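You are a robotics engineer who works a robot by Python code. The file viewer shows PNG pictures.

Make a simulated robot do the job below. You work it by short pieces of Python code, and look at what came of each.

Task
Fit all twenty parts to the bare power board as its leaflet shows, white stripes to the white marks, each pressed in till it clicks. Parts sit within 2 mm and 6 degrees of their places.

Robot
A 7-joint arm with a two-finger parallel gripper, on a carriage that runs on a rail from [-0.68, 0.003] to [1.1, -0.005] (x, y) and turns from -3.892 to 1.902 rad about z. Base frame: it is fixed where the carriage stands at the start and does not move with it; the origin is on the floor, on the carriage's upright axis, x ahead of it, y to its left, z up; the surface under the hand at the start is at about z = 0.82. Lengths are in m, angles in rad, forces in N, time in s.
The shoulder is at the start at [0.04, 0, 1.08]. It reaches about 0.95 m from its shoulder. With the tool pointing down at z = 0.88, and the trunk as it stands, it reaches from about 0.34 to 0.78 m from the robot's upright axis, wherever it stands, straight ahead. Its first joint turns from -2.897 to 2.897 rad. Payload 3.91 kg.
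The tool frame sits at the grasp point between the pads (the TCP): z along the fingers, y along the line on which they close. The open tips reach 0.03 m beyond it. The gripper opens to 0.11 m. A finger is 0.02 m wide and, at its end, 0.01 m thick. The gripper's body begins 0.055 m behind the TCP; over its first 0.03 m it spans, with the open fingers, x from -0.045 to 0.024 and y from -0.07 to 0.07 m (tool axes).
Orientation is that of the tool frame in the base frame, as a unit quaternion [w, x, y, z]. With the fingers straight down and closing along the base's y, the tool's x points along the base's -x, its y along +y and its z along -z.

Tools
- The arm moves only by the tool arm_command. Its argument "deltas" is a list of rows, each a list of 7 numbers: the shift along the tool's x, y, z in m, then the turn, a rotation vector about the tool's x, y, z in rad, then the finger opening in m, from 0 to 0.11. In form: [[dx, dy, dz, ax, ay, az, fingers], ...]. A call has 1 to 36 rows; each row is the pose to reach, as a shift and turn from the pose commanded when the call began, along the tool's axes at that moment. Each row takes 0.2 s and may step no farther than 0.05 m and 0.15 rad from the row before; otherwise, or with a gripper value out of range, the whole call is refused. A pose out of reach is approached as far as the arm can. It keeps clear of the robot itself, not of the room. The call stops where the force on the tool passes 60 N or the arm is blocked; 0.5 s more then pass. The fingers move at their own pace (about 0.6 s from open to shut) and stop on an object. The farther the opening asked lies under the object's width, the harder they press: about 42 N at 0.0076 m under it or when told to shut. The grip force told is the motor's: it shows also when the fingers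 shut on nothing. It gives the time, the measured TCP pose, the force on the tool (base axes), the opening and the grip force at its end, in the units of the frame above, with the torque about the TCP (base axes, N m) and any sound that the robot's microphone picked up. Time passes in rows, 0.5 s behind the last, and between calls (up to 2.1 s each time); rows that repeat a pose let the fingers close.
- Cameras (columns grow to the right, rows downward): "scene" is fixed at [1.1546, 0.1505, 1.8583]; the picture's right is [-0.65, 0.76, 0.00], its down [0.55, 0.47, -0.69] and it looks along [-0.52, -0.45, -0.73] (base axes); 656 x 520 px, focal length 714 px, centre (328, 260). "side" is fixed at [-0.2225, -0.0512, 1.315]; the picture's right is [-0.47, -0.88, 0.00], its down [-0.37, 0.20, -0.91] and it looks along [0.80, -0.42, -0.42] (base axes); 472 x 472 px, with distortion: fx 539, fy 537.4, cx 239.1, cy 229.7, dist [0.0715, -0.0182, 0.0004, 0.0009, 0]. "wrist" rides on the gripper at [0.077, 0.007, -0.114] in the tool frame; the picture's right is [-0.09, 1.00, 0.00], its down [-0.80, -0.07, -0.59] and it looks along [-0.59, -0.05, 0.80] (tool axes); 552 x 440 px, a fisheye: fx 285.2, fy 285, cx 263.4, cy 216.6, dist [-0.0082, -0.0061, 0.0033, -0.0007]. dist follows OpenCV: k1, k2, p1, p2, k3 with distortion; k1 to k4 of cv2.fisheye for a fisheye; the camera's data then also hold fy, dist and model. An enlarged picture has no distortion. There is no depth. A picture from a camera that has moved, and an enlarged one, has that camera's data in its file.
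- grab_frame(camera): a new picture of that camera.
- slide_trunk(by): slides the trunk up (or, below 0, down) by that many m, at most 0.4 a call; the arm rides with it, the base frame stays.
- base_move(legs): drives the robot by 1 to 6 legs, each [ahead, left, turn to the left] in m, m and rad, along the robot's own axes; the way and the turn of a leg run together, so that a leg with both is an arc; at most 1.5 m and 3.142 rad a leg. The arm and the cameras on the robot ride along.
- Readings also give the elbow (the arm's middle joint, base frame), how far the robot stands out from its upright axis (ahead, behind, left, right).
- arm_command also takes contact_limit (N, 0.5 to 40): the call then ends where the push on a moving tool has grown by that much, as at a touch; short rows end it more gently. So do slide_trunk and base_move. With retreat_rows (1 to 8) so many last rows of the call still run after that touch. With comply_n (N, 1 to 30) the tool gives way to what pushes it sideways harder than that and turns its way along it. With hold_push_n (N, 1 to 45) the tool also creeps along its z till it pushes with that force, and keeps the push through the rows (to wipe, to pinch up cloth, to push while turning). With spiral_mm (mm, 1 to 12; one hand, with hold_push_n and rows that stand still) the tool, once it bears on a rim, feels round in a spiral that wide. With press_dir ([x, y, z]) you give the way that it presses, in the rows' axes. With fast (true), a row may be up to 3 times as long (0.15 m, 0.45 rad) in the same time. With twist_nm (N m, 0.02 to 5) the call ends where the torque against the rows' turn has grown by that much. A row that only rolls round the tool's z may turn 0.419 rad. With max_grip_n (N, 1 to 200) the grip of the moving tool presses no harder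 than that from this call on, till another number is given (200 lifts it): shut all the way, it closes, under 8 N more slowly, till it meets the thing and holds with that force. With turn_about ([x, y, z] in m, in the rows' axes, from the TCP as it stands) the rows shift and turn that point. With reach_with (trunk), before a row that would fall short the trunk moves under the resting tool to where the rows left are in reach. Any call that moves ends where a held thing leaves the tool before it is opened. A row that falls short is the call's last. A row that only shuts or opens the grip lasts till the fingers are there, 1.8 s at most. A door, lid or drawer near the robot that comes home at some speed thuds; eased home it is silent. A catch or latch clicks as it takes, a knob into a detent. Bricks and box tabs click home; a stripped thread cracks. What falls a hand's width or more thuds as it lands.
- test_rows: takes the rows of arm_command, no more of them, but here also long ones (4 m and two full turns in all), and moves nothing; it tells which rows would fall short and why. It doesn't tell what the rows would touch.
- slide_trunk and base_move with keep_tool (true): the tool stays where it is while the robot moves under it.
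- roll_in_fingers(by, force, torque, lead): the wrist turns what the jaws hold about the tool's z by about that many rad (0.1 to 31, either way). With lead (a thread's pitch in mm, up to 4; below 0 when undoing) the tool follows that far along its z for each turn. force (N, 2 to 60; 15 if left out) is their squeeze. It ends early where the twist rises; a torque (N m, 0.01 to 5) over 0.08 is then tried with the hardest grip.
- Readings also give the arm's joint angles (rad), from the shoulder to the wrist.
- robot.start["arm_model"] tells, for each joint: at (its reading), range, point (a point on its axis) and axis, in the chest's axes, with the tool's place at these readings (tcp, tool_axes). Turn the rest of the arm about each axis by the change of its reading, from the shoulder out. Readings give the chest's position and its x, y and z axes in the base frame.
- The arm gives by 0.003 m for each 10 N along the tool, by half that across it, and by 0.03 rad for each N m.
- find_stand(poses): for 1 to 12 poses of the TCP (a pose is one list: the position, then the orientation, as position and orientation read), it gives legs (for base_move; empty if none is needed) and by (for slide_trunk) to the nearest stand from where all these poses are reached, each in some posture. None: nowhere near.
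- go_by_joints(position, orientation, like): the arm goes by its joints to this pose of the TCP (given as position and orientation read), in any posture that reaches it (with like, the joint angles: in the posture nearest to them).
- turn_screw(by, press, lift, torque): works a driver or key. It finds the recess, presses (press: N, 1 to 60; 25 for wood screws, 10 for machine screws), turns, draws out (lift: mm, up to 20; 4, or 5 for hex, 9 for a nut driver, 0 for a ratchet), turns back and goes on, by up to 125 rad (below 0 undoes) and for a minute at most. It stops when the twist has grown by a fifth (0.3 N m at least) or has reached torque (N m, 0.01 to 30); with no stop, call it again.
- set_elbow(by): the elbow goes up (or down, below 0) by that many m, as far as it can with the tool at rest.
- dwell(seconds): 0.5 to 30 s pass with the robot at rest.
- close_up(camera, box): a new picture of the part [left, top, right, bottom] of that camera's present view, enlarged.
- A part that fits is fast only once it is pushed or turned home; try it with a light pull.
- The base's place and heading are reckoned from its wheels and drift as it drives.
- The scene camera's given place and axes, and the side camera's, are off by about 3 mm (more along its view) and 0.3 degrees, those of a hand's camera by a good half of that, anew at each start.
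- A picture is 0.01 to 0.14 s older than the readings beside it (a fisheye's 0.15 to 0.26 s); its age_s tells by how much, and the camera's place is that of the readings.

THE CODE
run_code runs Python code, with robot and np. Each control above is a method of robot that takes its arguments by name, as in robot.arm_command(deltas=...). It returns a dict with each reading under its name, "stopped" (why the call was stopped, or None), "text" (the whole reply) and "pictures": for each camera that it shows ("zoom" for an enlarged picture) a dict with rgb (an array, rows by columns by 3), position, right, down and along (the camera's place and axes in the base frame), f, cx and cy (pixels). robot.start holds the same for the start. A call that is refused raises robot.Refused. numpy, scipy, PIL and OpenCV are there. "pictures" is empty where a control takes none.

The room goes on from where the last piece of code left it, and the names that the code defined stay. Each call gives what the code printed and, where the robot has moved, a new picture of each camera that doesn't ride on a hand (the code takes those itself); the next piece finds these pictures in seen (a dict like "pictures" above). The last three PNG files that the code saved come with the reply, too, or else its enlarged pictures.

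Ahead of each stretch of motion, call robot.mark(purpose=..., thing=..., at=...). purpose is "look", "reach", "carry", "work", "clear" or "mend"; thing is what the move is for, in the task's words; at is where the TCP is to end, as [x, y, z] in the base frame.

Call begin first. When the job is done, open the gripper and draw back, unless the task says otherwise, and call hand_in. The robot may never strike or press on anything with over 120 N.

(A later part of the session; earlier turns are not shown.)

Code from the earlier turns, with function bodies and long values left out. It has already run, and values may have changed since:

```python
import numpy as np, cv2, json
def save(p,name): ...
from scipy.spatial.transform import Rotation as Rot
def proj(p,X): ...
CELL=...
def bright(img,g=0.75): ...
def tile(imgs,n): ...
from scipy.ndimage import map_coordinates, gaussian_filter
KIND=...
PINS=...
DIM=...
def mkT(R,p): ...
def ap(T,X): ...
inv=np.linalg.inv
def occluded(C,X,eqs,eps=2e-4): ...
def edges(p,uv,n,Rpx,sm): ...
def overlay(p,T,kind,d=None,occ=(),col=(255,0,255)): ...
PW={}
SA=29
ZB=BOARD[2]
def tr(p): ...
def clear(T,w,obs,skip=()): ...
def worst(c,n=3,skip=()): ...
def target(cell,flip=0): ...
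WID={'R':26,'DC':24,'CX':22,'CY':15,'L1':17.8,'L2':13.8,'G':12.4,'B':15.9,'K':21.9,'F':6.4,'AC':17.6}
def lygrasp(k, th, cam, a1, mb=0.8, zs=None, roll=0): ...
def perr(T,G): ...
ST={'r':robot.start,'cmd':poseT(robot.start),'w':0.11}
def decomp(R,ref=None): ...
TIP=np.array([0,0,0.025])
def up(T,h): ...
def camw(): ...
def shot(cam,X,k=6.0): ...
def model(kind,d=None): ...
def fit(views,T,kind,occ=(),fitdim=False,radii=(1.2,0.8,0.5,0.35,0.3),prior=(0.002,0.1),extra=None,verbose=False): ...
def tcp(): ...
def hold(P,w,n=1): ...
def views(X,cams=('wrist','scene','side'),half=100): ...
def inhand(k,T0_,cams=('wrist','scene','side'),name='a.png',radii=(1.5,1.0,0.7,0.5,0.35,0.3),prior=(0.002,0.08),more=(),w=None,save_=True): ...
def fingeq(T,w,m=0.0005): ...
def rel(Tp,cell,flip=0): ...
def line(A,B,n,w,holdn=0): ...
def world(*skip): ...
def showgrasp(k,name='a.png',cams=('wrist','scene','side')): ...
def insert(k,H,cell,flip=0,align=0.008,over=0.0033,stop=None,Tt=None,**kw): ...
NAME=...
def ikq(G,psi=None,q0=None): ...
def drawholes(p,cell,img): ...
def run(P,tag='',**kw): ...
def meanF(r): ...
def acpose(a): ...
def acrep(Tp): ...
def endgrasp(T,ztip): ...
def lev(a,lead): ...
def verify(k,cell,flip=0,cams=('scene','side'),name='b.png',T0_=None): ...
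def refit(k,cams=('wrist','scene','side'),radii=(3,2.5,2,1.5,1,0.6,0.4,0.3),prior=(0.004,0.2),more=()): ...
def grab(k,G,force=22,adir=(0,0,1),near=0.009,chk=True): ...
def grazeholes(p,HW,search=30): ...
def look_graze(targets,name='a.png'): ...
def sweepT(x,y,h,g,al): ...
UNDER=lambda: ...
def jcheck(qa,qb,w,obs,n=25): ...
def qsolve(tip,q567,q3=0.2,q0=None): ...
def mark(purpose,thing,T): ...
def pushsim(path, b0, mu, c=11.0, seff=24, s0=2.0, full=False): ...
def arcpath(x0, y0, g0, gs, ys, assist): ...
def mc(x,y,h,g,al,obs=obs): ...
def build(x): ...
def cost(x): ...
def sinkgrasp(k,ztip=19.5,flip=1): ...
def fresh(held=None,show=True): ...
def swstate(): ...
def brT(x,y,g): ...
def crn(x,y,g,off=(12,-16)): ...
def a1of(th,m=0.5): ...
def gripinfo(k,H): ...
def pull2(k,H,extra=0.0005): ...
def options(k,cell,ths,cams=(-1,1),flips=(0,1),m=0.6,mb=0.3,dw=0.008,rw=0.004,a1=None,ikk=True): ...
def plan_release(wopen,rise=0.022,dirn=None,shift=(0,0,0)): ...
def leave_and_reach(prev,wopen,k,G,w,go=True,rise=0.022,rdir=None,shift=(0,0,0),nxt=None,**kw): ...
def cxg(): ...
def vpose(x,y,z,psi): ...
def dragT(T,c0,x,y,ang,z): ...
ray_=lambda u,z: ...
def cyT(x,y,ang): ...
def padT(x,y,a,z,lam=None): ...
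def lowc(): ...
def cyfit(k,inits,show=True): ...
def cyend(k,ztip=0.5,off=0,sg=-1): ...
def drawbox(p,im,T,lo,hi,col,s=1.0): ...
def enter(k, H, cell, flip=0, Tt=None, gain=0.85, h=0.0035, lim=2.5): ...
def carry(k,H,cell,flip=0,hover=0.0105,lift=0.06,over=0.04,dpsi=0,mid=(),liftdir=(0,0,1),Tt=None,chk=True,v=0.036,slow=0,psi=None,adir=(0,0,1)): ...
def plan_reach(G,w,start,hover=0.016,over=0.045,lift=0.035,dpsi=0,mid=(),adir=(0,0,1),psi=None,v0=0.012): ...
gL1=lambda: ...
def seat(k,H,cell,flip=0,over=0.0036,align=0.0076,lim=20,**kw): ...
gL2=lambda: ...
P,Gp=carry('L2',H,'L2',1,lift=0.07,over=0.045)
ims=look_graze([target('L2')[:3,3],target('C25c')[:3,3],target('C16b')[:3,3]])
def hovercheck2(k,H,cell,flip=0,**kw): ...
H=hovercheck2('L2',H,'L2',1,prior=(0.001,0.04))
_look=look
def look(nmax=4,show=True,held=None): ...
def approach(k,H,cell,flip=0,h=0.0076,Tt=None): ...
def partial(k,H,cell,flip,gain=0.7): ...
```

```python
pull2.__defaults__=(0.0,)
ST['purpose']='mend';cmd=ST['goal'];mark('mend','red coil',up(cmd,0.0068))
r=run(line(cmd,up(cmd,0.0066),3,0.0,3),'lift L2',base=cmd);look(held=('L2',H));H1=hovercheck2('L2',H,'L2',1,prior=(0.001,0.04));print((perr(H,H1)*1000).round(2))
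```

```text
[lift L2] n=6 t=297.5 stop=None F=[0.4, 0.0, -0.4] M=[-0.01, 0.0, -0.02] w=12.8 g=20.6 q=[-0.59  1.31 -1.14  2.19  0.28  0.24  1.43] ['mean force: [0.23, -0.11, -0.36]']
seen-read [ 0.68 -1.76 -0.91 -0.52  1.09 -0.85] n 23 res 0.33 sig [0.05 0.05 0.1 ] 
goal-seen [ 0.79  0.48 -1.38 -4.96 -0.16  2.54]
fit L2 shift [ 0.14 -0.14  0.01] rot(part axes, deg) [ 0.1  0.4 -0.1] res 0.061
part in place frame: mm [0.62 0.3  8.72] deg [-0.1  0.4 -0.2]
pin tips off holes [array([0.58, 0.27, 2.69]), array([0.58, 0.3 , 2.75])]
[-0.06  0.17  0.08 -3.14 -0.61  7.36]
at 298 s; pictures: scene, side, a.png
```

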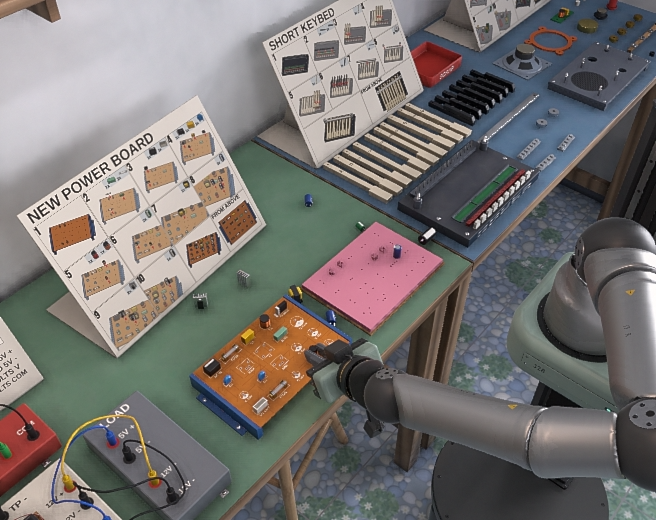

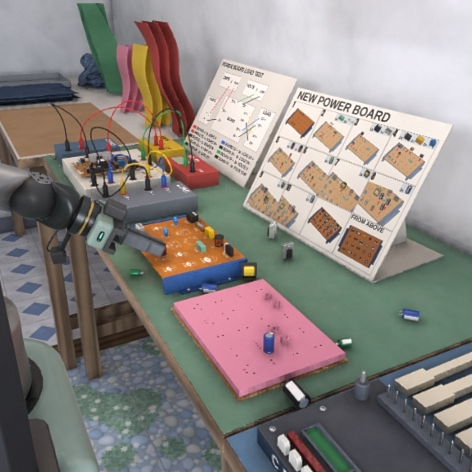

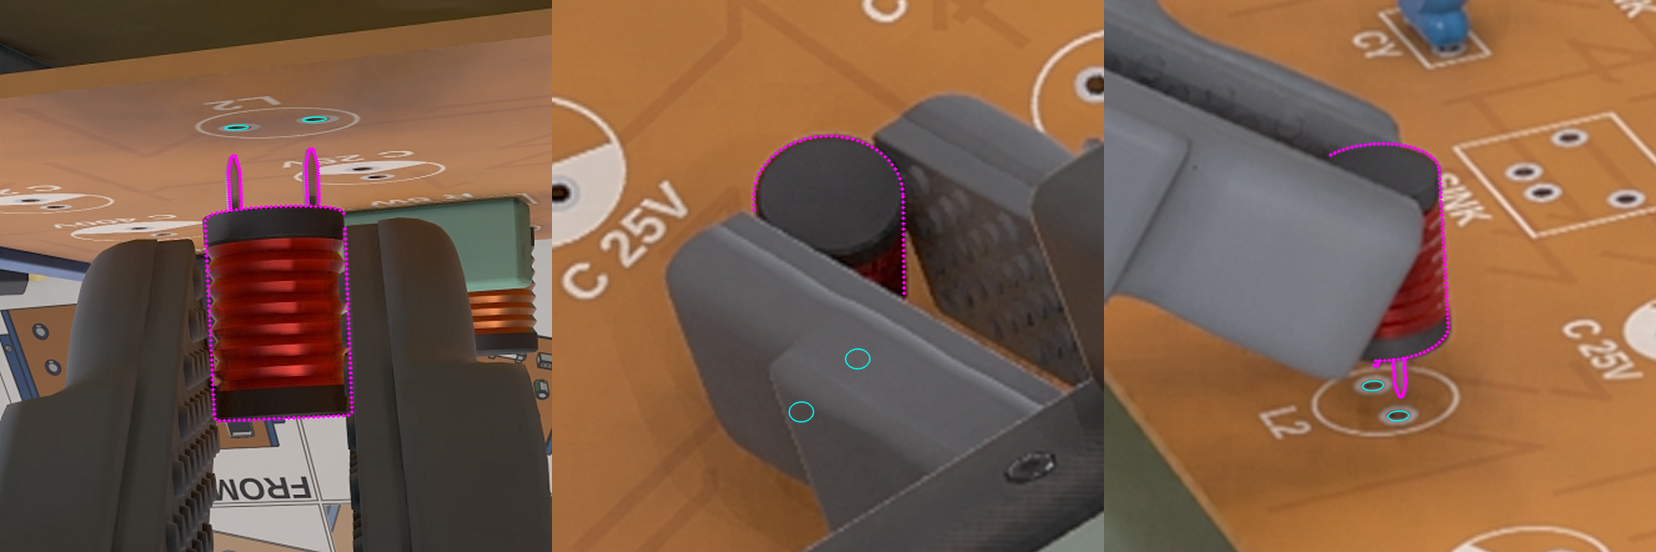

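```python
def pull2(k,H,frac=0.8):
    cmd=ST['goal'];F=meanF(ST['r'])[2];h=min(frac*F/2300,ST['over']-0.0002);print('%.1f N -> ease off %.1f mm'%(F,h*1000))
    return run(line(cmd,up(cmd,h),3,ST['w'],1),'ease '+k,base=cmd)
_insert=insert
def insert(k,H,cell,flip=0,align=0.008,over=0.0033,**kw):
    ST['over']=over;return _insert(k,H,cell,flip,align=align,over=over,**kw)
H=H1;ok=seat('L2',H,'L2',1,over=0.003,align=0.0074,Tt=partial('L2',H,'L2',1));ST['purpose']=None
```

```text
[insert L2] n=8 t=299.3 stop=None F=[-2.3, 1.8, 11.6] M=[-0.25, 0.02, -0.02] w=12.8 g=20.7 q=[-0.59  1.35 -1.13  2.18  0.29  0.25  1.45] ['mean force: [-1.44, 2.65, 12.58]', 'heard: snap']
12.6 N -> ease off 2.8 mm
[ease L2] n=4 t=300.2 stop=None F=[-0.3, 0.0, 2.8] M=[-0.14, -0.09, -0.02] w=12.8 g=20.7 q=[-0.59  1.34 -1.13  2.18  0.29  0.24  1.44] []
seen-read [ 1.02 -2.42  0.15 -2.41 -1.76  0.87] n 15 res 0.65 sig [0.08 0.1  0.14] 
goal-seen [-0.45 -0.23  0.04  9.98  5.44  1.78]
part in place frame: mm [-0.37  0.1  -0.02] deg [ 0.6  0.3 -0.1]
SEATED
at 300 s; pictures: scene, side, a.png
```

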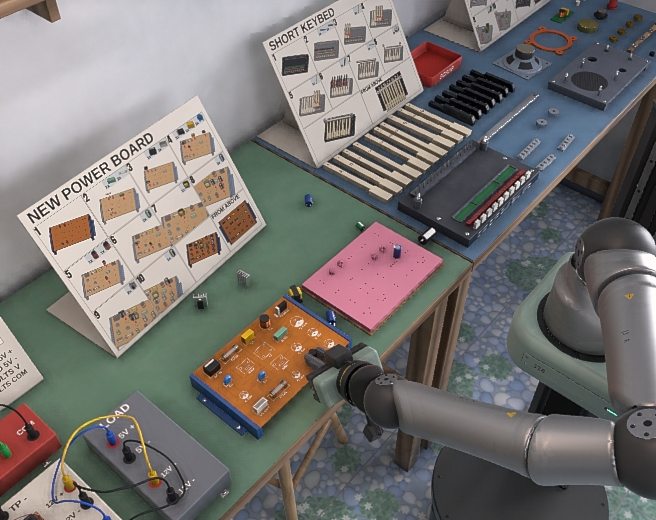

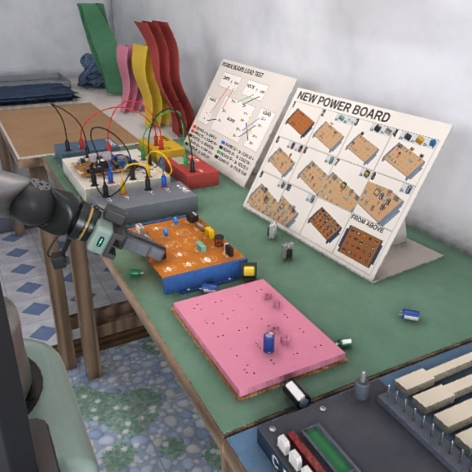

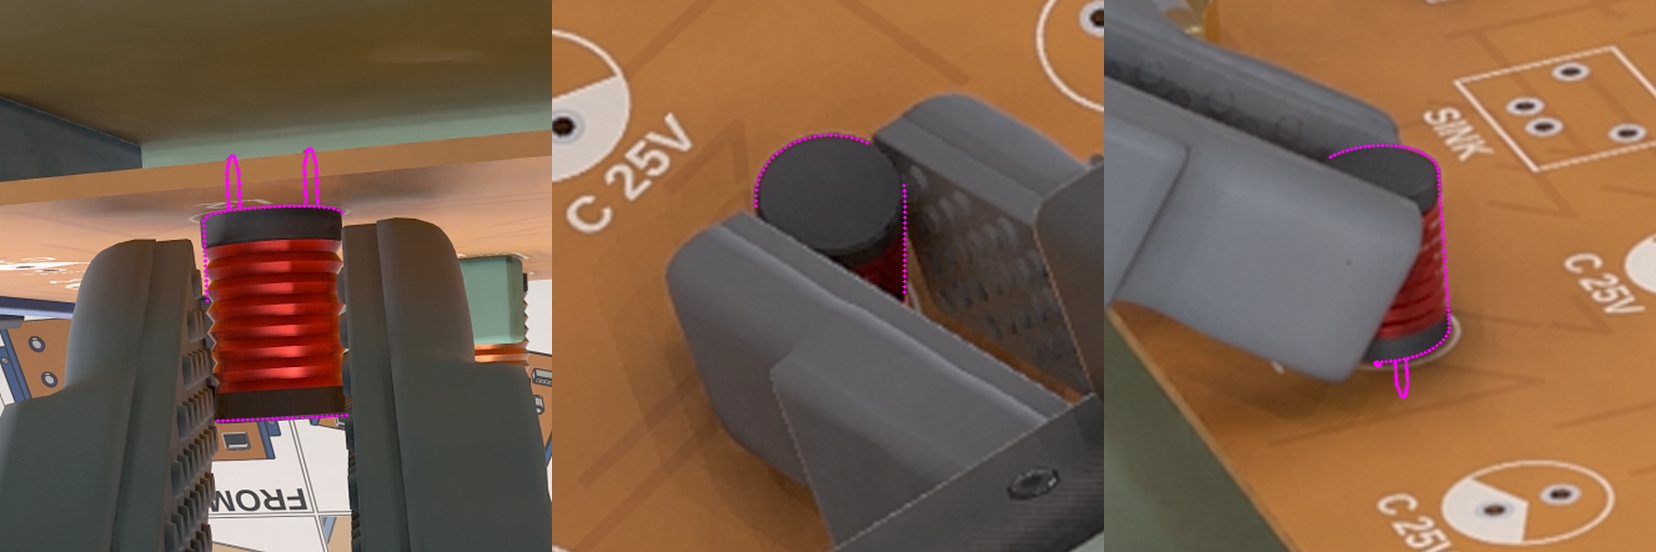

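```python
def options(k,cell,ths,cams=(-1,1),flips=(0,),m=0.6,mb=0.3,dw=0.008,rw=0.005,roll=0):
    w=WID[KIND[k]]/1000
    for th in ths:
        for cam in cams:
            G=lygrasp(k,th,cam,a1of(th,m),mb,roll=roll)
            print(k,th,cam,'pick',worst(clear(G,w+dw,world(k)),4,skip=('table',)),'psi %.2f'%decomp(G[:3,:3])[2],ikq(G)[0])
            for fl in flips:
                Gp=target(cell,fl)@inv(PW[k])@G;print('      ',cell,'axis',Gp[:3,2].round(2),worst(clear(Gp,w+rw,world(k)),4,skip=('board','under')),'psi %.2f'%decomp(Gp[:3,:3])[2],ikq(Gp)[0])
options('Gb','C16b',(45,52));options('Ga','C16a',(45,52))
```

```text
Gb 45 -1 pick ['under:15.3', 'board:15.6', 'L2:37.9', 'table*:51.3'] psi 1.04 e0.0 m0.51 j4 [ 0.1   0.8  -0.27  2.06 -0.93  0.74 -0.52]
       C16b axis [-0.65  0.24 -0.72] ['clip:4.2', 'Fb:5.4', 'CYa:18.1', 'L2:27.4'] psi 2.78 e0.0 m0.03 j7 [ 1.08  1.24  0.84  1.21 -0.8   1.83 -2.97]
Gb 45 1 pick ['under:15.3', 'board:15.6', 'L2:37.9', 'table*:51.3'] psi -2.10 e0.0 m0.51 j4 [-0.24  0.93 -0.69  2.06 -0.44  0.54  2.22]
       C16b axis [-0.65  0.24 -0.72] ['clip:4.2', 'Fb:5.4', 'CYa:18.1', 'L2:27.4'] psi -0.36 e0.0 m0.40 j6 [ 0.6   1.07 -0.08  1.21 -0.15  1.6  -0.27]
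Gb 52 -1 pick ['under:14.4', 'board:14.8', 'L2:37.2', 'table*:43.3'] psi 1.04 e0.0 m0.54 j4 [ 0.06  0.85 -0.27  2.03 -0.98  0.84 -0.44]
       C16b axis [-0.57  0.21 -0.8 ] ['clip:5.0', 'Fb:6.3', 'CYa:21.2', 'L2:27.4'] psi 2.78 e0.0 m0.09 j7 [ 1.16  1.21  0.93  1.32 -0.85  1.72 -2.92]
Gb 52 1 pick ['under:14.4', 'board:14.8', 'L2:37.2', 'table*:43.3'] psi -2.10 e0.0 m0.54 j4 [-0.33  1.04 -0.75  2.03 -0.41  0.59  2.25]
       C16b axis [-0.57  0.21 -0.8 ] ['clip:5.0', 'Fb:6.3', 'CYa:21.2', 'L2:27.4'] psi -0.36 e0.0 m0.55 j6 [ 0.63  0.99 -0.05  1.32 -0.15  1.45 -0.26]
Ga 45 -1 pick ['foam:6.6', 'foambase:9.5', 'table*:37.1', 'Ba*:42.8'] psi -1.83 e0.0 m0.38 j6 [1.66 1.15 0.02 1.14 0.11 1.63 0.14]
       C16a axis [-0.4  -0.59 -0.7 ] ['rail:3.4', 'DC:3.6', 'CYa:16.6', 'clip:19.7'] psi -2.17 e0.0 m0.83 j7 [ 0.17  0.98 -0.36  1.5  -0.6   0.96  2.17]
Ga 45 1 pick ['foam:6.6', 'foambase:9.5', 'table*:32.0', 'keys*:40.0'] psi 1.31 e0.0 m0.33 j7 [ 1.98  1.25  0.66  1.14 -0.37  1.67 -2.67]
       C16a axis [-0.4  -0.59 -0.7 ] ['rail:3.4', 'DC:3.6', 'CYa:16.6', 'clip:19.7'] psi 0.97 e0.0 m0.98 j6 [ 0.29  0.95 -0.18  1.5  -0.76  1.03 -0.87]
Ga 52 -1 pick ['foam:7.0', 'foambase:9.6', 'table*:26.1', 'Ba*:35.6'] psi -1.83 e0.0 m0.22 j6 [1.68 1.24 0.05 1.01 0.1  1.79 0.16]
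       C16a axis [-0.35 -0.51 -0.78] ['rail:2.9', 'DC:4.7', 'CYa:16.2', 'clip:19.7'] psi -2.17 e0.0 m0.90 j7 [ 0.24  0.93 -0.31  1.52 -0.54  0.91  2.1 ]
Ga 52 1 pick ['foam:7.0', 'foambase:9.6', 'table*:11.6', 'keys*:28.0'] psi 1.31 e0.0 m0.19 j6 [ 1.94  1.32  0.62  1.01 -0.32  1.82 -2.7 ]
       C16a axis [-0.35 -0.51 -0.78] ['rail:2.9', 'DC:4.7', 'CYa:16.2', 'clip:19.7'] psi 0.97 e0.0 m1.04 j4 [ 0.34  0.91 -0.16  1.52 -0.68  0.96 -0.95]
at 300 s; pictures: none, as the robot has not moved
```

```python
gG=lambda k,th,cam:lygrasp(k,th,cam,a1of(th,0.9),0.8)
G=gG('Gb',47,1)
leave_and_reach('L2',0.022,'Gb',G,0.022,shift=(0,0,0.0003),rise=0.024,hover=0.014,lift=0,over=0.032,mid=[dict(T=tr((0.004,0.02,0.036))@ST['goal'],r=0.015)])
```

```text
17 rows; under:1.2@0 board:1.2@0 Gb:7.7@13 table:14.8@13 clip:39.9@0 Fb:42.2@0 rail:48.1@0
  ik err 0.0 margin 0.36 joint/row (np.int64(4), 5) [-0.46  1.11 -0.98  2.06  0.12  0.53  1.73]
  test: every row is in reach
12 rows; Gb:7.7@8 board:8.8@8 under:8.8@8 table:14.8@8 L2:21.2@0 clip:50.1@2 Fb:50.6@6
[release] n=5 t=301.9 stop=None F=[-0.4, -0.6, 0.4] M=[0.0, 0.02, -0.03] w=21.7 g=0.0 q=[-0.6   1.29 -1.18  2.2   0.26  0.26  1.4 ] []
[to Gb] n=12 t=304.4 stop=None F=[-0.2, -0.3, 0.5] M=[0.02, -0.03, 0.01] w=21.7 g=0.0 q=[-0.54  1.21 -1.09  2.06  0.39  0.56  1.5 ] ['mean force: [0.08, -0.07, 0.11]']
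seen-read [-0.85 -1.84 -2.15 -0.36  1.87 -1.01] n 15 res 0.26 sig [0.12 0.11 0.17] 
goal-seen [-0.04 -0.37  1.56 -0.15  2.74 -2.37]
at 304 s; pictures: scene, side, a.png
```

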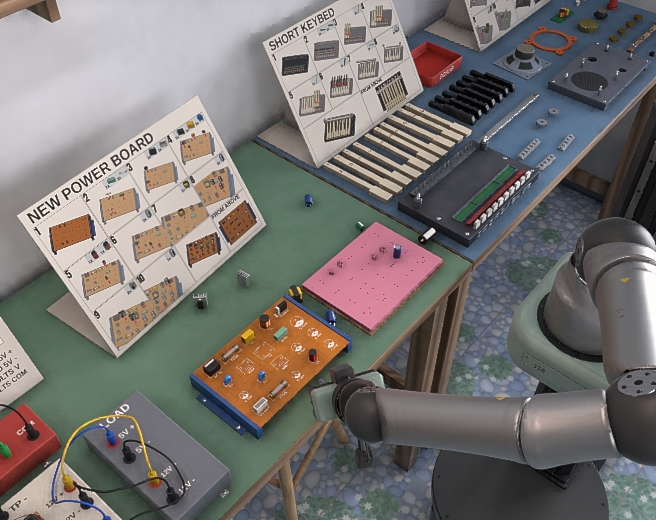

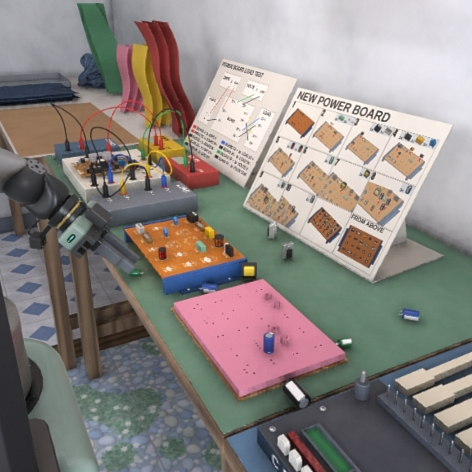

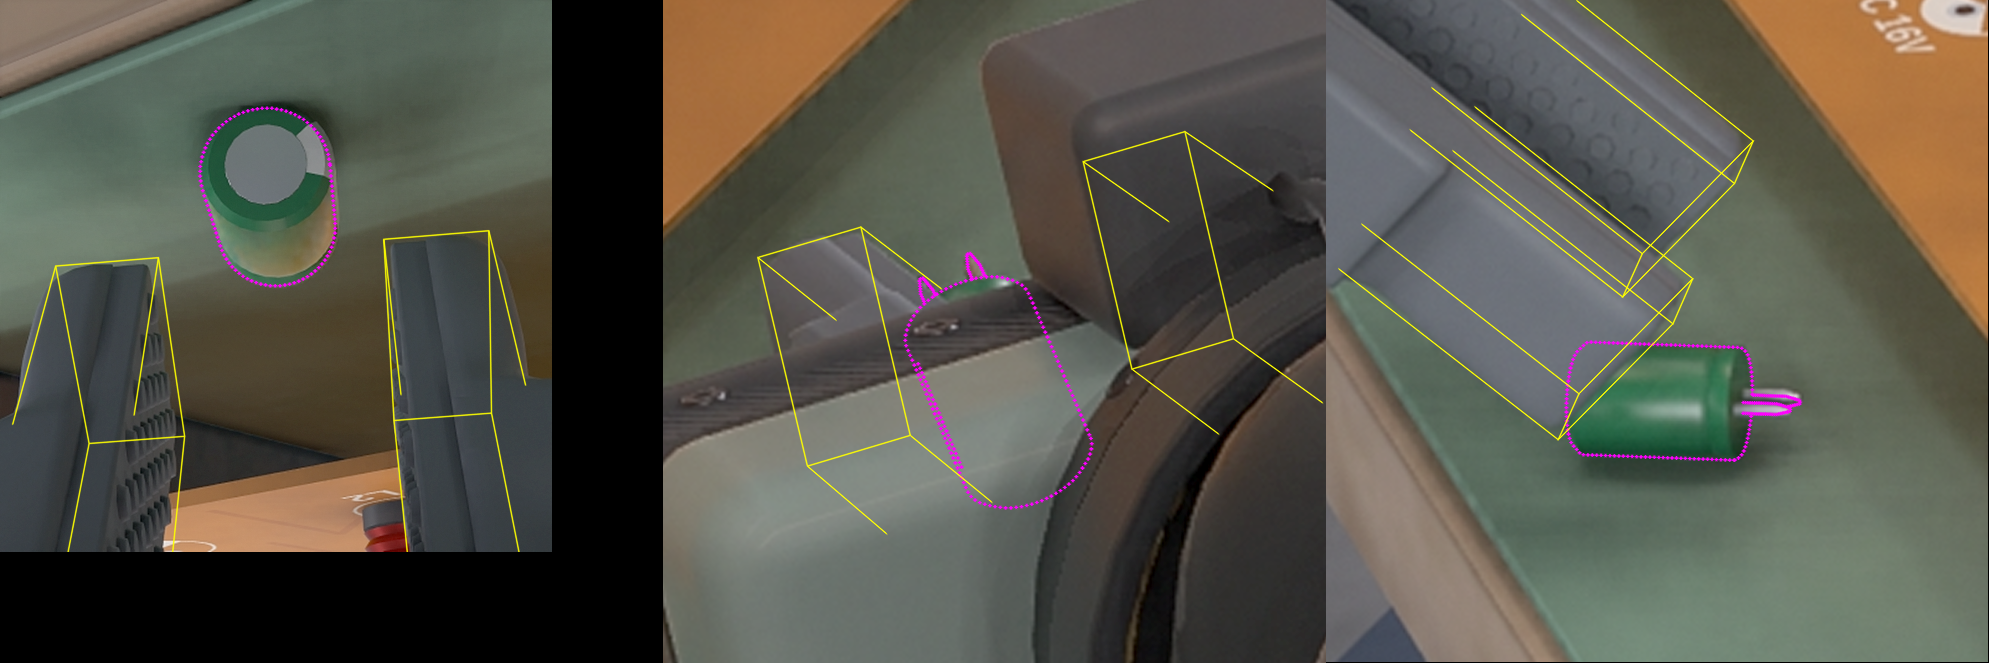

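```python
print(SA)
def rollfit(k,T,vs,oc=(),show=True):
    kind=KIND[k];r,h=np.array(DIM[kind][:2])/1000;an=np.radians(np.arange(-180,180,1.0));n=np.c_[-np.sin(an),np.cos(an),0*an];out=[]
    for v in vs:
        C=np.array(v['position']);rgb=v['rgb'].astype(float);sat=(rgb.max(2)-rgb.min(2))/(rgb.max(2)+8)
        for name,rings in(('top',[(f*r,h,(0,0,1)) for f in(0.72,0.77,0.82)]),('side',[(r,z,None) for z in np.linspace(0.005,h-0.003,6)])):
            S=[]
            for rho,z,nn in rings:
                X=ap(T,n*rho+[0,0,z]);N=(n if nn is None else np.tile(nn,(len(n),1)))@T[:3,:3].T;d=C-X;cs=(N*d).sum(1)/np.linalg.norm(d,axis=1);uv=proj(v,X)
                ok=(cs>0.3)&(uv>2).all(1)&(uv[:,0]<rgb.shape[1]-3)&(uv[:,1]<rgb.shape[0]-3)
                if len(oc): ok&=~occluded(C,X,oc)
                S.append(np.where(ok,map_coordinates(sat,[uv[:,1],uv[:,0]],order=1,mode='nearest'),np.nan))
            S=np.array(S);cnt=np.isfinite(S).sum(0);s=np.where(cnt>=2,np.nansum(S,0)/np.maximum(cnt,1),np.nan);g=np.array([np.nanmean(s[i+1:i+5])-np.nanmean(s[i-4:i]) if np.isfinite(s[i-4:i+5]).all() else np.nan for i in range(100,260)])
            e=[]
            for sg in(-1,1):
                ang=np.arange(-80,80);m=np.abs(ang-sg*SA)<35;gg=np.where(m&np.isfinite(g),g*sg,-1);i=gg.argmax()
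                if gg[i]>0.15:
                    j=slice(max(i-3,0),i+4);w=np.clip(gg[j]-gg[i]/2,0,None);e.append((sg,round(float((ang[j]*w).sum()/w.sum()),1),round(float(gg[i]),2)))
            if e: out.append((v.get('cam'),name,e))
    if show:
        for o in out: print('  stripe edges',o,'-> roll',np.round(np.mean([a-sg*SA for sg,a,_ in o[2]]),1))
    return out
import warnings;warnings.filterwarnings('ignore')
vs=views(ap(PW['Gb'],(0,0,0.009)),('wrist','side'));rollfit('Gb',PW['Gb'],vs,fingeq(tcp(),ST['w']));
```

```text
29
  stripe edges ('wrist', 'top', [(-1, -32.3, 0.53), (1, 21.4, 0.52)]) -> roll -5.4
at 304 s; pictures: 1375_zoom.png, 1376_zoom.png
```

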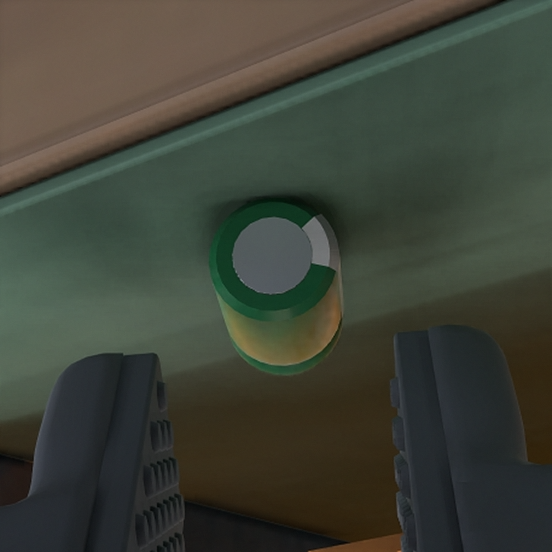

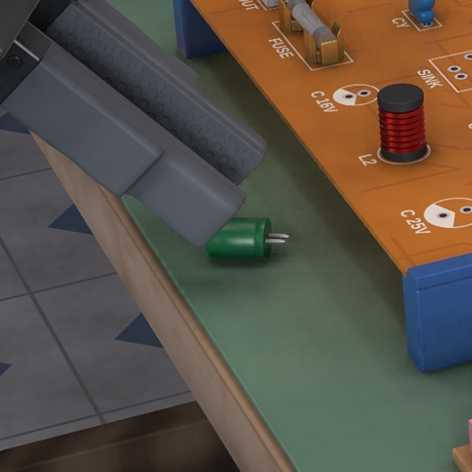

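```python
import inspect
print(tcp()[:3,3],G[:3,3],PW['Gb'].round(4))
print(DIM,PINS,WID)
showgrasp('Gb')
```

```text
[ 0.6367 -0.2685  0.862 ] [ 0.6367 -0.2689  0.8496] [[ 0.2898  0.813   0.5051  0.6217]
 [-0.1869 -0.4695  0.8629 -0.2945]
 [ 0.9386 -0.3445  0.0159  0.8271]
 [ 0.      0.      0.      1.    ]]
{'R': [26, 10, 11.7], 'F': [32, 3.2], 'AC': [24.4, 17.6, 15.6], 'DC': [24, 10, 12.9], 'CX': [22, 11, 17], 'CY': [7.5, 2.9, 9.5, 6.3, 2.6, 4.5], 'L1': [8.9, 20.1], 'L2': [6.9, 20], 'G': [6.2, 18.1], 'T1': [28, 10.7, 25.5], 'B': [7.95, 25.1], 'S': [23.8, 27.7, -8.4, 1.4], 'K': [10.95, 35.1], 'BR': [24.1, 7.0, 17.8], 'FG': [24.099999999999998, 10, 10.75]} {'R': [(10.5, 0), (-10.5, 0)], 'F': [], 'AC': [(8, -4), (-8, -4), (0, 5)], 'DC': [(7, 0), (-7, 0)], 'CX': [(8.75, 0), (-8.75, 0)], 'CY': [(4.75, 0), (-4.75, 0)], 'L1': [(5.5, 0), (-5.5, 0)], 'L2': [(4, 0), (-4, 0)], 'G': [(0, -2.5), (0, 2.5)], 'T1': [(9, -8), (-9, -8), (9, 8), (-9, 8)], 'B': [(0, -3.75), (0, 3.75)], 'S': [(9, -4), (-9, -4), (3, 4), (-3, 4)], 'K': [(0, -5), (0, 5)], 'BR': [(9, 0), (3, 0), (-3, 0), (-9, 0)]} {'R': 26, 'DC': 24, 'CX': 22, 'CY': 15, 'L1': 17.8, 'L2': 13.8, 'G': 12.4, 'B': 15.9, 'K': 21.9, 'F': 6.4, 'AC': 17.6, 'BR': 24.1}
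at 304 s; pictures: a.png
```

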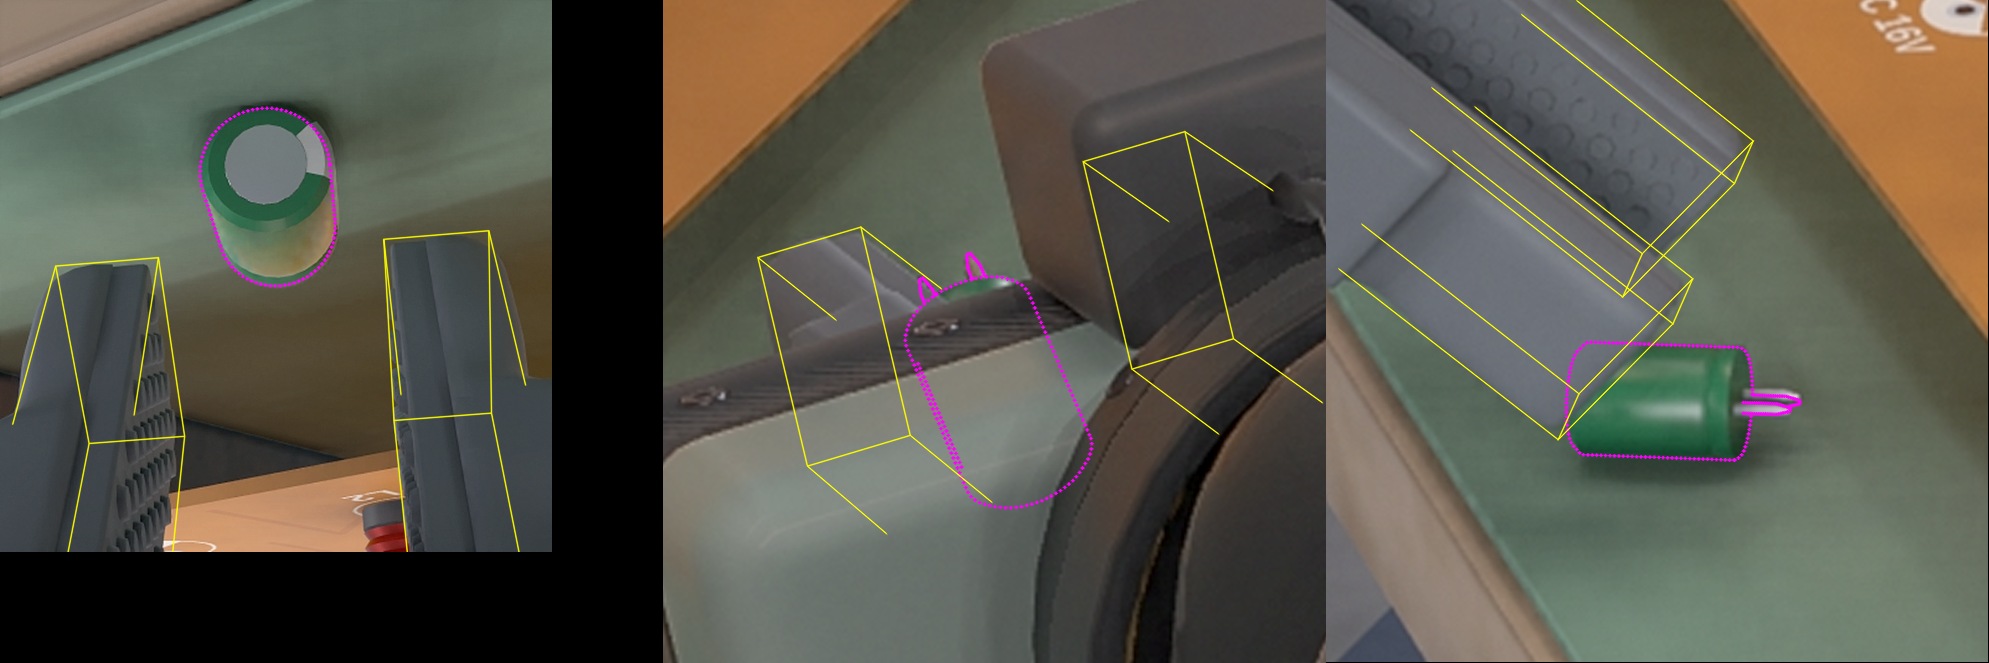

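```python
k='Gb';print(ST.get('purpose'))
Tk=grab(k,G,22);Tp=inhand(k,Tk);H=inv(tcp())@Tp;gripinfo(k,H)
out=rollfit(k,Tp,ST['vs'],ST['oc'])
```

```text
None
4 rows; table:0.8@2 under:10.0@0 board:10.2@0 L2:35.6@0 table*:49.6@2 Fb:51.9@2 board*:62.5@2
[grip Gb] n=5 t=306.4 stop=None F=[-0.5, 0.5, -0.1] M=[-0.03, 0.0, 0.02] w=11.5 g=18.8 q=[-0.53  1.24 -1.07  2.05  0.4   0.55  1.51] ['mean force: [-0.3, -0.12, -0.32]']
seen-read [-0.21 -0.05 -0.82 -0.36 -0.32 -1.45] n 12 res 0.36 sig [0.38 0.17 0.53] 
goal-seen [-0.13 -2.18 -0.11  4.06 -1.46  0.88]
fit Gb shift [-0.39 -0.07  0.42] rot(part axes, deg) [-3.7  2.   2.9] res 0.04
finger tip corners in part frame [[-6.2, 0.6, 16.4], [7.9, -4.4, 3.2]] hand axis [-0.59  0.31 -0.75]
  stripe edges ('wrist', 'top', [(1, 36.0, 0.2)]) -> roll 7.0
at 306 s; pictures: scene, side, a.png
```

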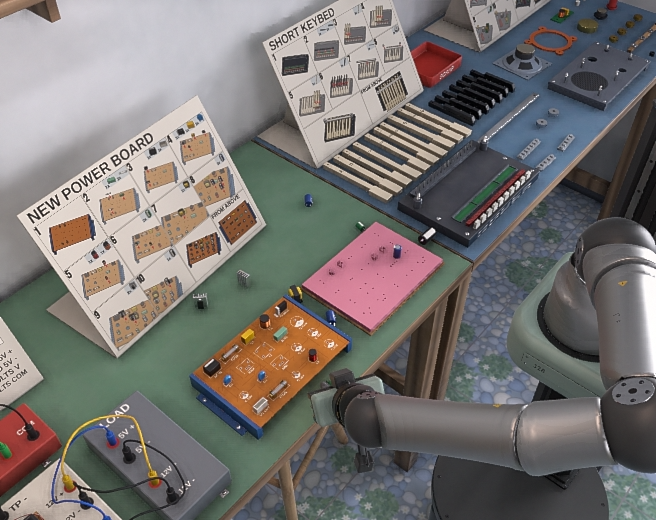

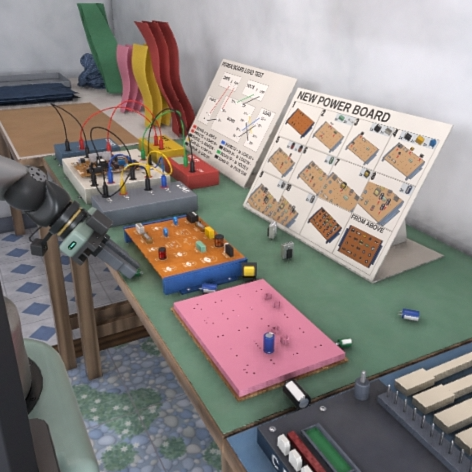

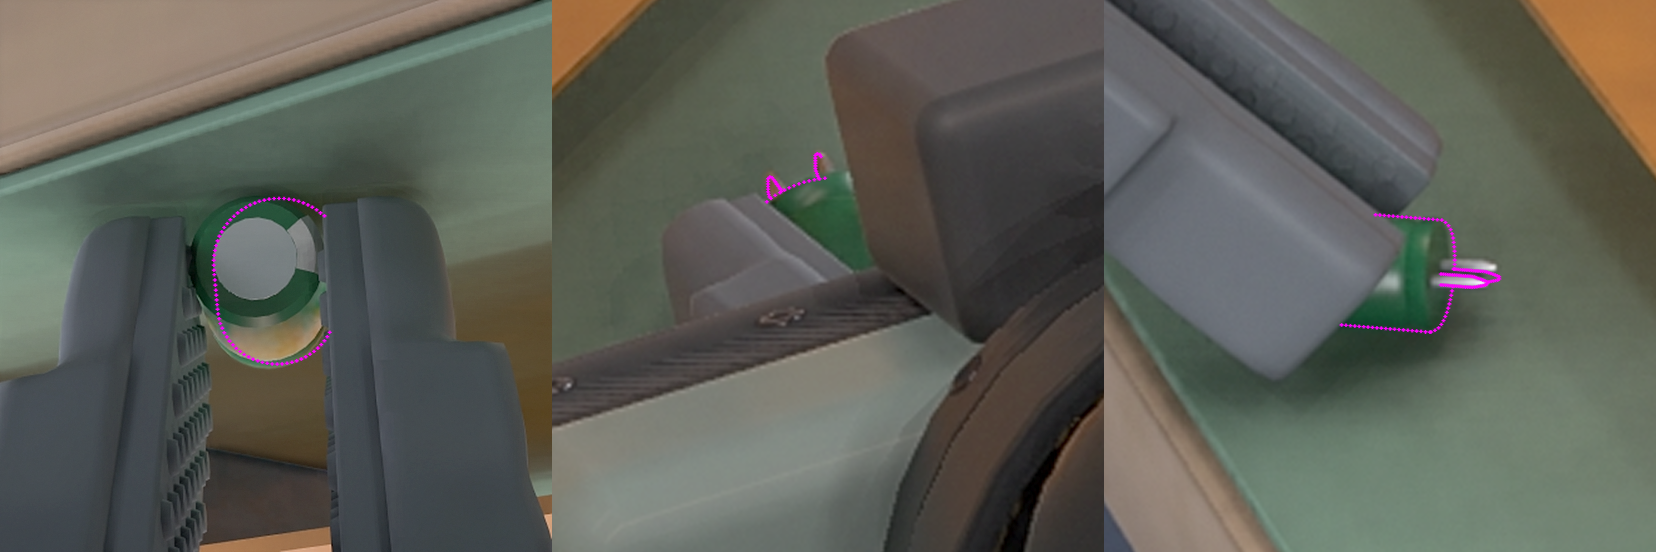

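```python
def center(H,y0=0.0):
    a=H[:3,2].copy();b=a.copy();b[1]=0;b/=np.linalg.norm(b);ax=np.cross(a,b);R=Rot.from_rotvec(ax/ (np.linalg.norm(ax)+1e-12)*np.arcsin(np.linalg.norm(ax))).as_matrix()
    H2=H.copy();H2[:3,:3]=R@H[:3,:3];H2[1,3]=y0;return H2
print(H.round(4))
H0=center(H);Tp=inhand(k,tcp()@H0,radii=(1.0,0.7,0.5,0.35,0.3));H=inv(tcp())@Tp;print(H.round(4));gripinfo(k,H)
out=rollfit(k,Tp,ST['vs'],ST['oc'])
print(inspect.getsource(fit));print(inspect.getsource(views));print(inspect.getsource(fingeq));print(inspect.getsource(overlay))
```

```text
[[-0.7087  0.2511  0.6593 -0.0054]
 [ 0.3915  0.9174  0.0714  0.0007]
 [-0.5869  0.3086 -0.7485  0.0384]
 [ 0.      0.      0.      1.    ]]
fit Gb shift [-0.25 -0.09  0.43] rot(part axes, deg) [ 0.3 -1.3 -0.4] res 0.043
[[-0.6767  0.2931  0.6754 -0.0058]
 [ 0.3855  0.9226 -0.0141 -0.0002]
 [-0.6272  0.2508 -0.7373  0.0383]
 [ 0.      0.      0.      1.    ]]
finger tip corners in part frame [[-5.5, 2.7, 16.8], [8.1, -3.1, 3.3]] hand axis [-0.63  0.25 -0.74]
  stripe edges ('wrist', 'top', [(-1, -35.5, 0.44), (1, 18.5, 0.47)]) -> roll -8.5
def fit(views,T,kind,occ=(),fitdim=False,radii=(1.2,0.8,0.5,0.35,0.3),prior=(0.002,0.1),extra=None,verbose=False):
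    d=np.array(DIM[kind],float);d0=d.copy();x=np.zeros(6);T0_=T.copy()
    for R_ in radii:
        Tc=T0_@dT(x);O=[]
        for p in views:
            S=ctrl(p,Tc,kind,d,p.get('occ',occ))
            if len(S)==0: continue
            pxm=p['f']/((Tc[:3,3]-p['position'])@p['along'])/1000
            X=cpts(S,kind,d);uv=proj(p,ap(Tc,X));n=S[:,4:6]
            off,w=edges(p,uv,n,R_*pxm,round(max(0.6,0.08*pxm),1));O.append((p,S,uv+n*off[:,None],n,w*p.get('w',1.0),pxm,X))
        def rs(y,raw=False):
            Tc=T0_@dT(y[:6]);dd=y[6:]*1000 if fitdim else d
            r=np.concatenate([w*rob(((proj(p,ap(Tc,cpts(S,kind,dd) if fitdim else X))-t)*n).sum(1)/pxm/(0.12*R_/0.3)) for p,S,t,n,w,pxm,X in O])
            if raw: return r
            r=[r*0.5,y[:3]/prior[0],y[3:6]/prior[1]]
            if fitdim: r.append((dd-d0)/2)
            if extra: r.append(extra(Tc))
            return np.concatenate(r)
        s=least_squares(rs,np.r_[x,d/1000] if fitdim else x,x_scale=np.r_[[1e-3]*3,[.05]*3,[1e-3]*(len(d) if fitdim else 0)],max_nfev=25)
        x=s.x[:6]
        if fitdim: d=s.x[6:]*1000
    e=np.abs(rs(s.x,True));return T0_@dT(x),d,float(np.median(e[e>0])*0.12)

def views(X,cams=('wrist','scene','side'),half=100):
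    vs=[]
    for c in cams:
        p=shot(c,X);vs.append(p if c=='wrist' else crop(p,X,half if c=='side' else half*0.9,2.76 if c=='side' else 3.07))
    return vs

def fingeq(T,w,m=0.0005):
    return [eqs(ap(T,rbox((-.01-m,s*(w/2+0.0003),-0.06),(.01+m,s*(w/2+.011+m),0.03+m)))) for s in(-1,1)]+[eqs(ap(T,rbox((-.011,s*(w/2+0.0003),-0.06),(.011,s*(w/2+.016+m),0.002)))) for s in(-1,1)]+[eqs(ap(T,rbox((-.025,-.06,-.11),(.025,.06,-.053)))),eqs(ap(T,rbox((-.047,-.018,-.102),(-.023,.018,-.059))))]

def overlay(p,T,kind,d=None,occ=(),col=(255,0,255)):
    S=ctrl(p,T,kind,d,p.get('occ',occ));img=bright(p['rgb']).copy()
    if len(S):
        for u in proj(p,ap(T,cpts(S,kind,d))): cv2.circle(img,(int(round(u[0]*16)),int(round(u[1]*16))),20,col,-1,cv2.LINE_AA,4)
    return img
at 306 s; pictures: a.png
```

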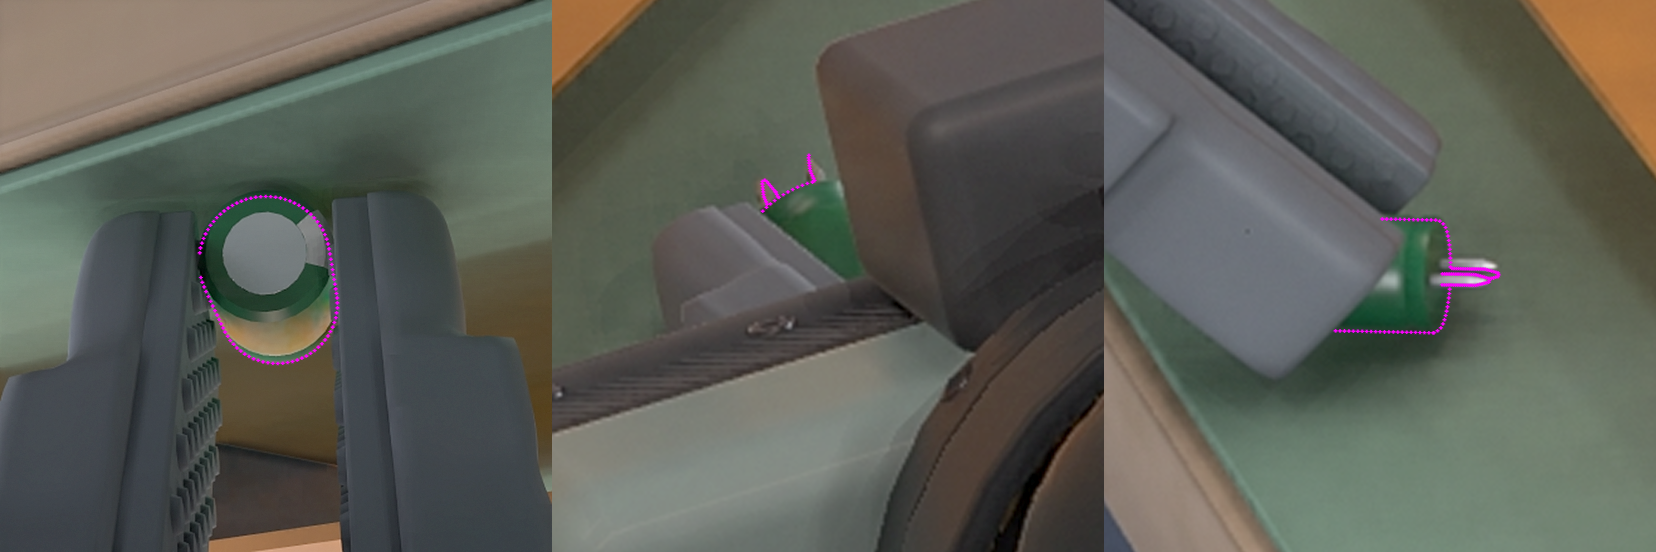

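```python
Rz=lambda a:mkT(Rot.from_rotvec([0,0,np.radians(a)]).as_matrix(),(0,0,0))
Tp=inhand(k,Tp@Rz(-8.5),radii=(0.5,0.35,0.3));out=rollfit(k,Tp,ST['vs'],ST['oc']);H=inv(tcp())@Tp;gripinfo(k,H);print(H.round(4))
Gp=target('C16b')@inv(H);print(Gp.round(3),decomp(Gp[:3,:3]),worst(clear(Gp,0.0115,world()),5),worst(clear(Gp,0.0175,world()),5),ikq(Gp))
```

```text
fit Gb shift [ 0.09 -0.08  0.1 ] rot(part axes, deg) [ 0.8 -1.   0.7] res 0.047
  stripe edges ('wrist', 'top', [(-1, -28.7, 0.44), (1, 23.7, 0.45)]) -> roll -2.5
finger tip corners in part frame [[-5.6, 2.1, 16.9], [8.4, -2.1, 3.2]] hand axis [-0.67  0.15 -0.73]
[[-0.6988  0.207   0.6847 -0.0059]
 [ 0.2557  0.9662 -0.0311 -0.0001]
 [-0.668   0.1534 -0.7282  0.0382]
 [ 0.      0.      0.      1.    ]]
Traceback (most recent call last):
  File "code179", line 3, in <module>
    Gp=target('C16b')@inv(H);print(Gp.round(3),decomp(Gp[:3,:3]),worst(clear(Gp,0.0115,world()),5),worst(clear(Gp,0.0175,world()),5),ikq(Gp))
       ~~~~~~^^^^^^^^
  File "code15", line 62, in target
    def target(cell,flip=0): return TB@mkT(Rz(np.pi*flip),np.r_[cellxy(cell),0.0072 if cell in('F1','F2') else 0])
                                       ~~~^^^^^^^^^^^^^^^^^^^^^^^^^^^^^^^^^^^^^^^^^^^^^^^^^^^^^^^^^^^^^^^^^^^^^^^^
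  File "code12", line 47, in mkT
    T=np.eye(4);T[:3,:3]=R;T[:3,3]=p;return T
                ~^^^^^^^
ValueError: could not broadcast input array from shape (4,4) into shape (3,3)
at 306 s; pictures: a.png
```

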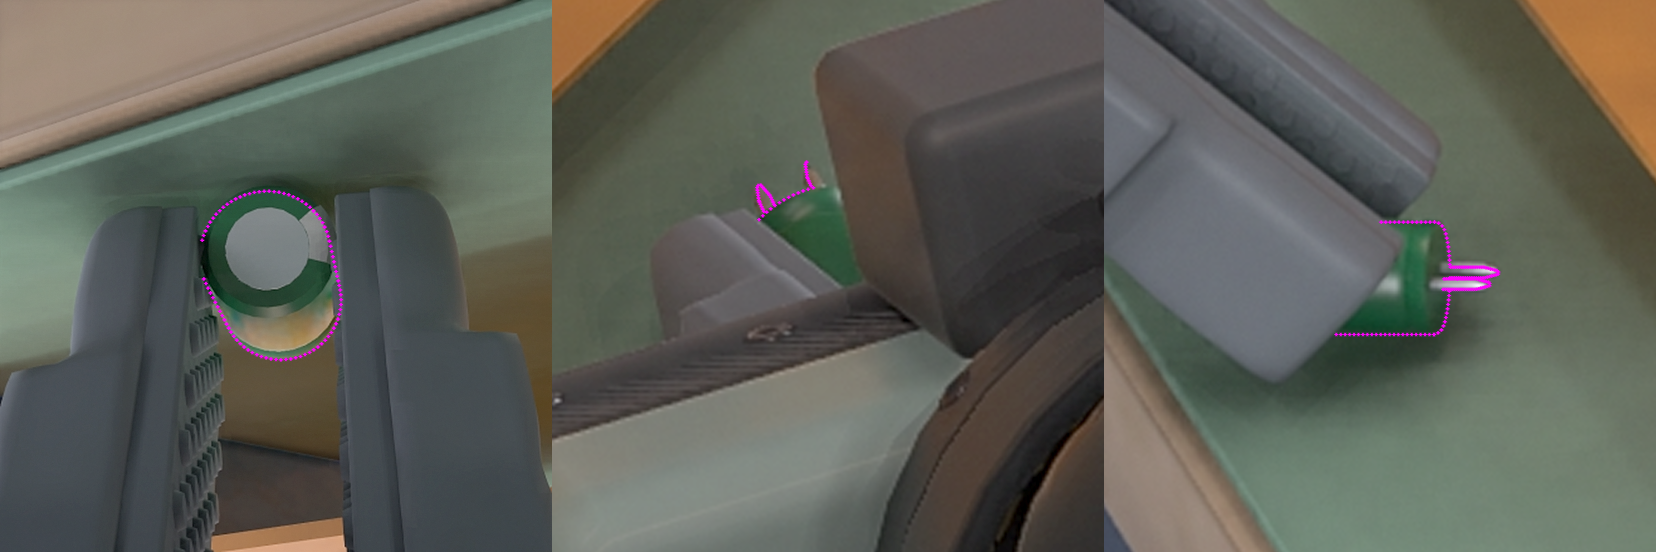

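```python
def Rz(a): return Rot.from_rotvec([0,0,a]).as_matrix()
def rollT(deg): return mkT(Rz(np.radians(deg)),(0,0,0))
print(target('C16b').round(4))
import types
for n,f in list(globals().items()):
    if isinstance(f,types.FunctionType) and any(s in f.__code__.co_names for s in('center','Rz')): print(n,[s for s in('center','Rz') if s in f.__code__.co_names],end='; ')
print();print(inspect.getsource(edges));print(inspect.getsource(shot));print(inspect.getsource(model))
p=shot('wrist',ap(Tp,(0,0,0.016)));im=cv2.resize(bright(p['rgb'])[150:400,150:400],None,fx=4,fy=4,interpolation=cv2.INTER_CUBIC);save(im,'a.png')
```

```text
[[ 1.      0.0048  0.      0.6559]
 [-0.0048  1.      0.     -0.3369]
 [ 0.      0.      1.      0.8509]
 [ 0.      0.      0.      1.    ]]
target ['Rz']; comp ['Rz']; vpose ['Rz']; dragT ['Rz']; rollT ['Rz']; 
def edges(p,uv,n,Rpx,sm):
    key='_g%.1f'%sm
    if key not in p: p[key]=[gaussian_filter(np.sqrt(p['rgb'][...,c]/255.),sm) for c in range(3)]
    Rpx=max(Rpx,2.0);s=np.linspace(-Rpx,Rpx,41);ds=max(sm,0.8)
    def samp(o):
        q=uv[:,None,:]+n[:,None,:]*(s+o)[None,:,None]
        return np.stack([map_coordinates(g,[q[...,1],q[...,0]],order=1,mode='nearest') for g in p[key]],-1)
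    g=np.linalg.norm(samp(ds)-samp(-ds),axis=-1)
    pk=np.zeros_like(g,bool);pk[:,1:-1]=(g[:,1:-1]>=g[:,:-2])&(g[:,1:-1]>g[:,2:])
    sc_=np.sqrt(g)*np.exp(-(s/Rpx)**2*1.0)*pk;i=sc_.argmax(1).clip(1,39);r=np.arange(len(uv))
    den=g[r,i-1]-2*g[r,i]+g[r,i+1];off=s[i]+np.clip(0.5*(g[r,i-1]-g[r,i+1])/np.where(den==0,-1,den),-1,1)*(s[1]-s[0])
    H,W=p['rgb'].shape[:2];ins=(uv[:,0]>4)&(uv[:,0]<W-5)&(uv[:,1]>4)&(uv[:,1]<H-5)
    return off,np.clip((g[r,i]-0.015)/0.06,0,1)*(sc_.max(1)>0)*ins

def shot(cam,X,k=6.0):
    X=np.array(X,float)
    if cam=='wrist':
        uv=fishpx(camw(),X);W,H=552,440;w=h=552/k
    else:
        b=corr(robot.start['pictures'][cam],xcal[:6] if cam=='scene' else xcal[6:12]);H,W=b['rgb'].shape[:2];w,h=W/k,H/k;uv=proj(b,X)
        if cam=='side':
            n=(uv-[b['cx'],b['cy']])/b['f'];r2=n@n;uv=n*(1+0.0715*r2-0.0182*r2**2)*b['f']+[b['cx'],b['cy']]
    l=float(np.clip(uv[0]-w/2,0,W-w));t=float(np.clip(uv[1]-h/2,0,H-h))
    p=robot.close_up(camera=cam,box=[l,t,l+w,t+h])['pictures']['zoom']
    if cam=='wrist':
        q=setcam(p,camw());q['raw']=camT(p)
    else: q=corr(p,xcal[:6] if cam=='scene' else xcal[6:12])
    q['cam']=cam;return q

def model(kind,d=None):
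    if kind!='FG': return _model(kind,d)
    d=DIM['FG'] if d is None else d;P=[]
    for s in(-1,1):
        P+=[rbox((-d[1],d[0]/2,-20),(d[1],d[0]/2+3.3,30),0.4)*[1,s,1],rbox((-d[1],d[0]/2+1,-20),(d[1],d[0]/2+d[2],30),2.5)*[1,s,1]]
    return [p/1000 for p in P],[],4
at 306 s; pictures: a.png
```

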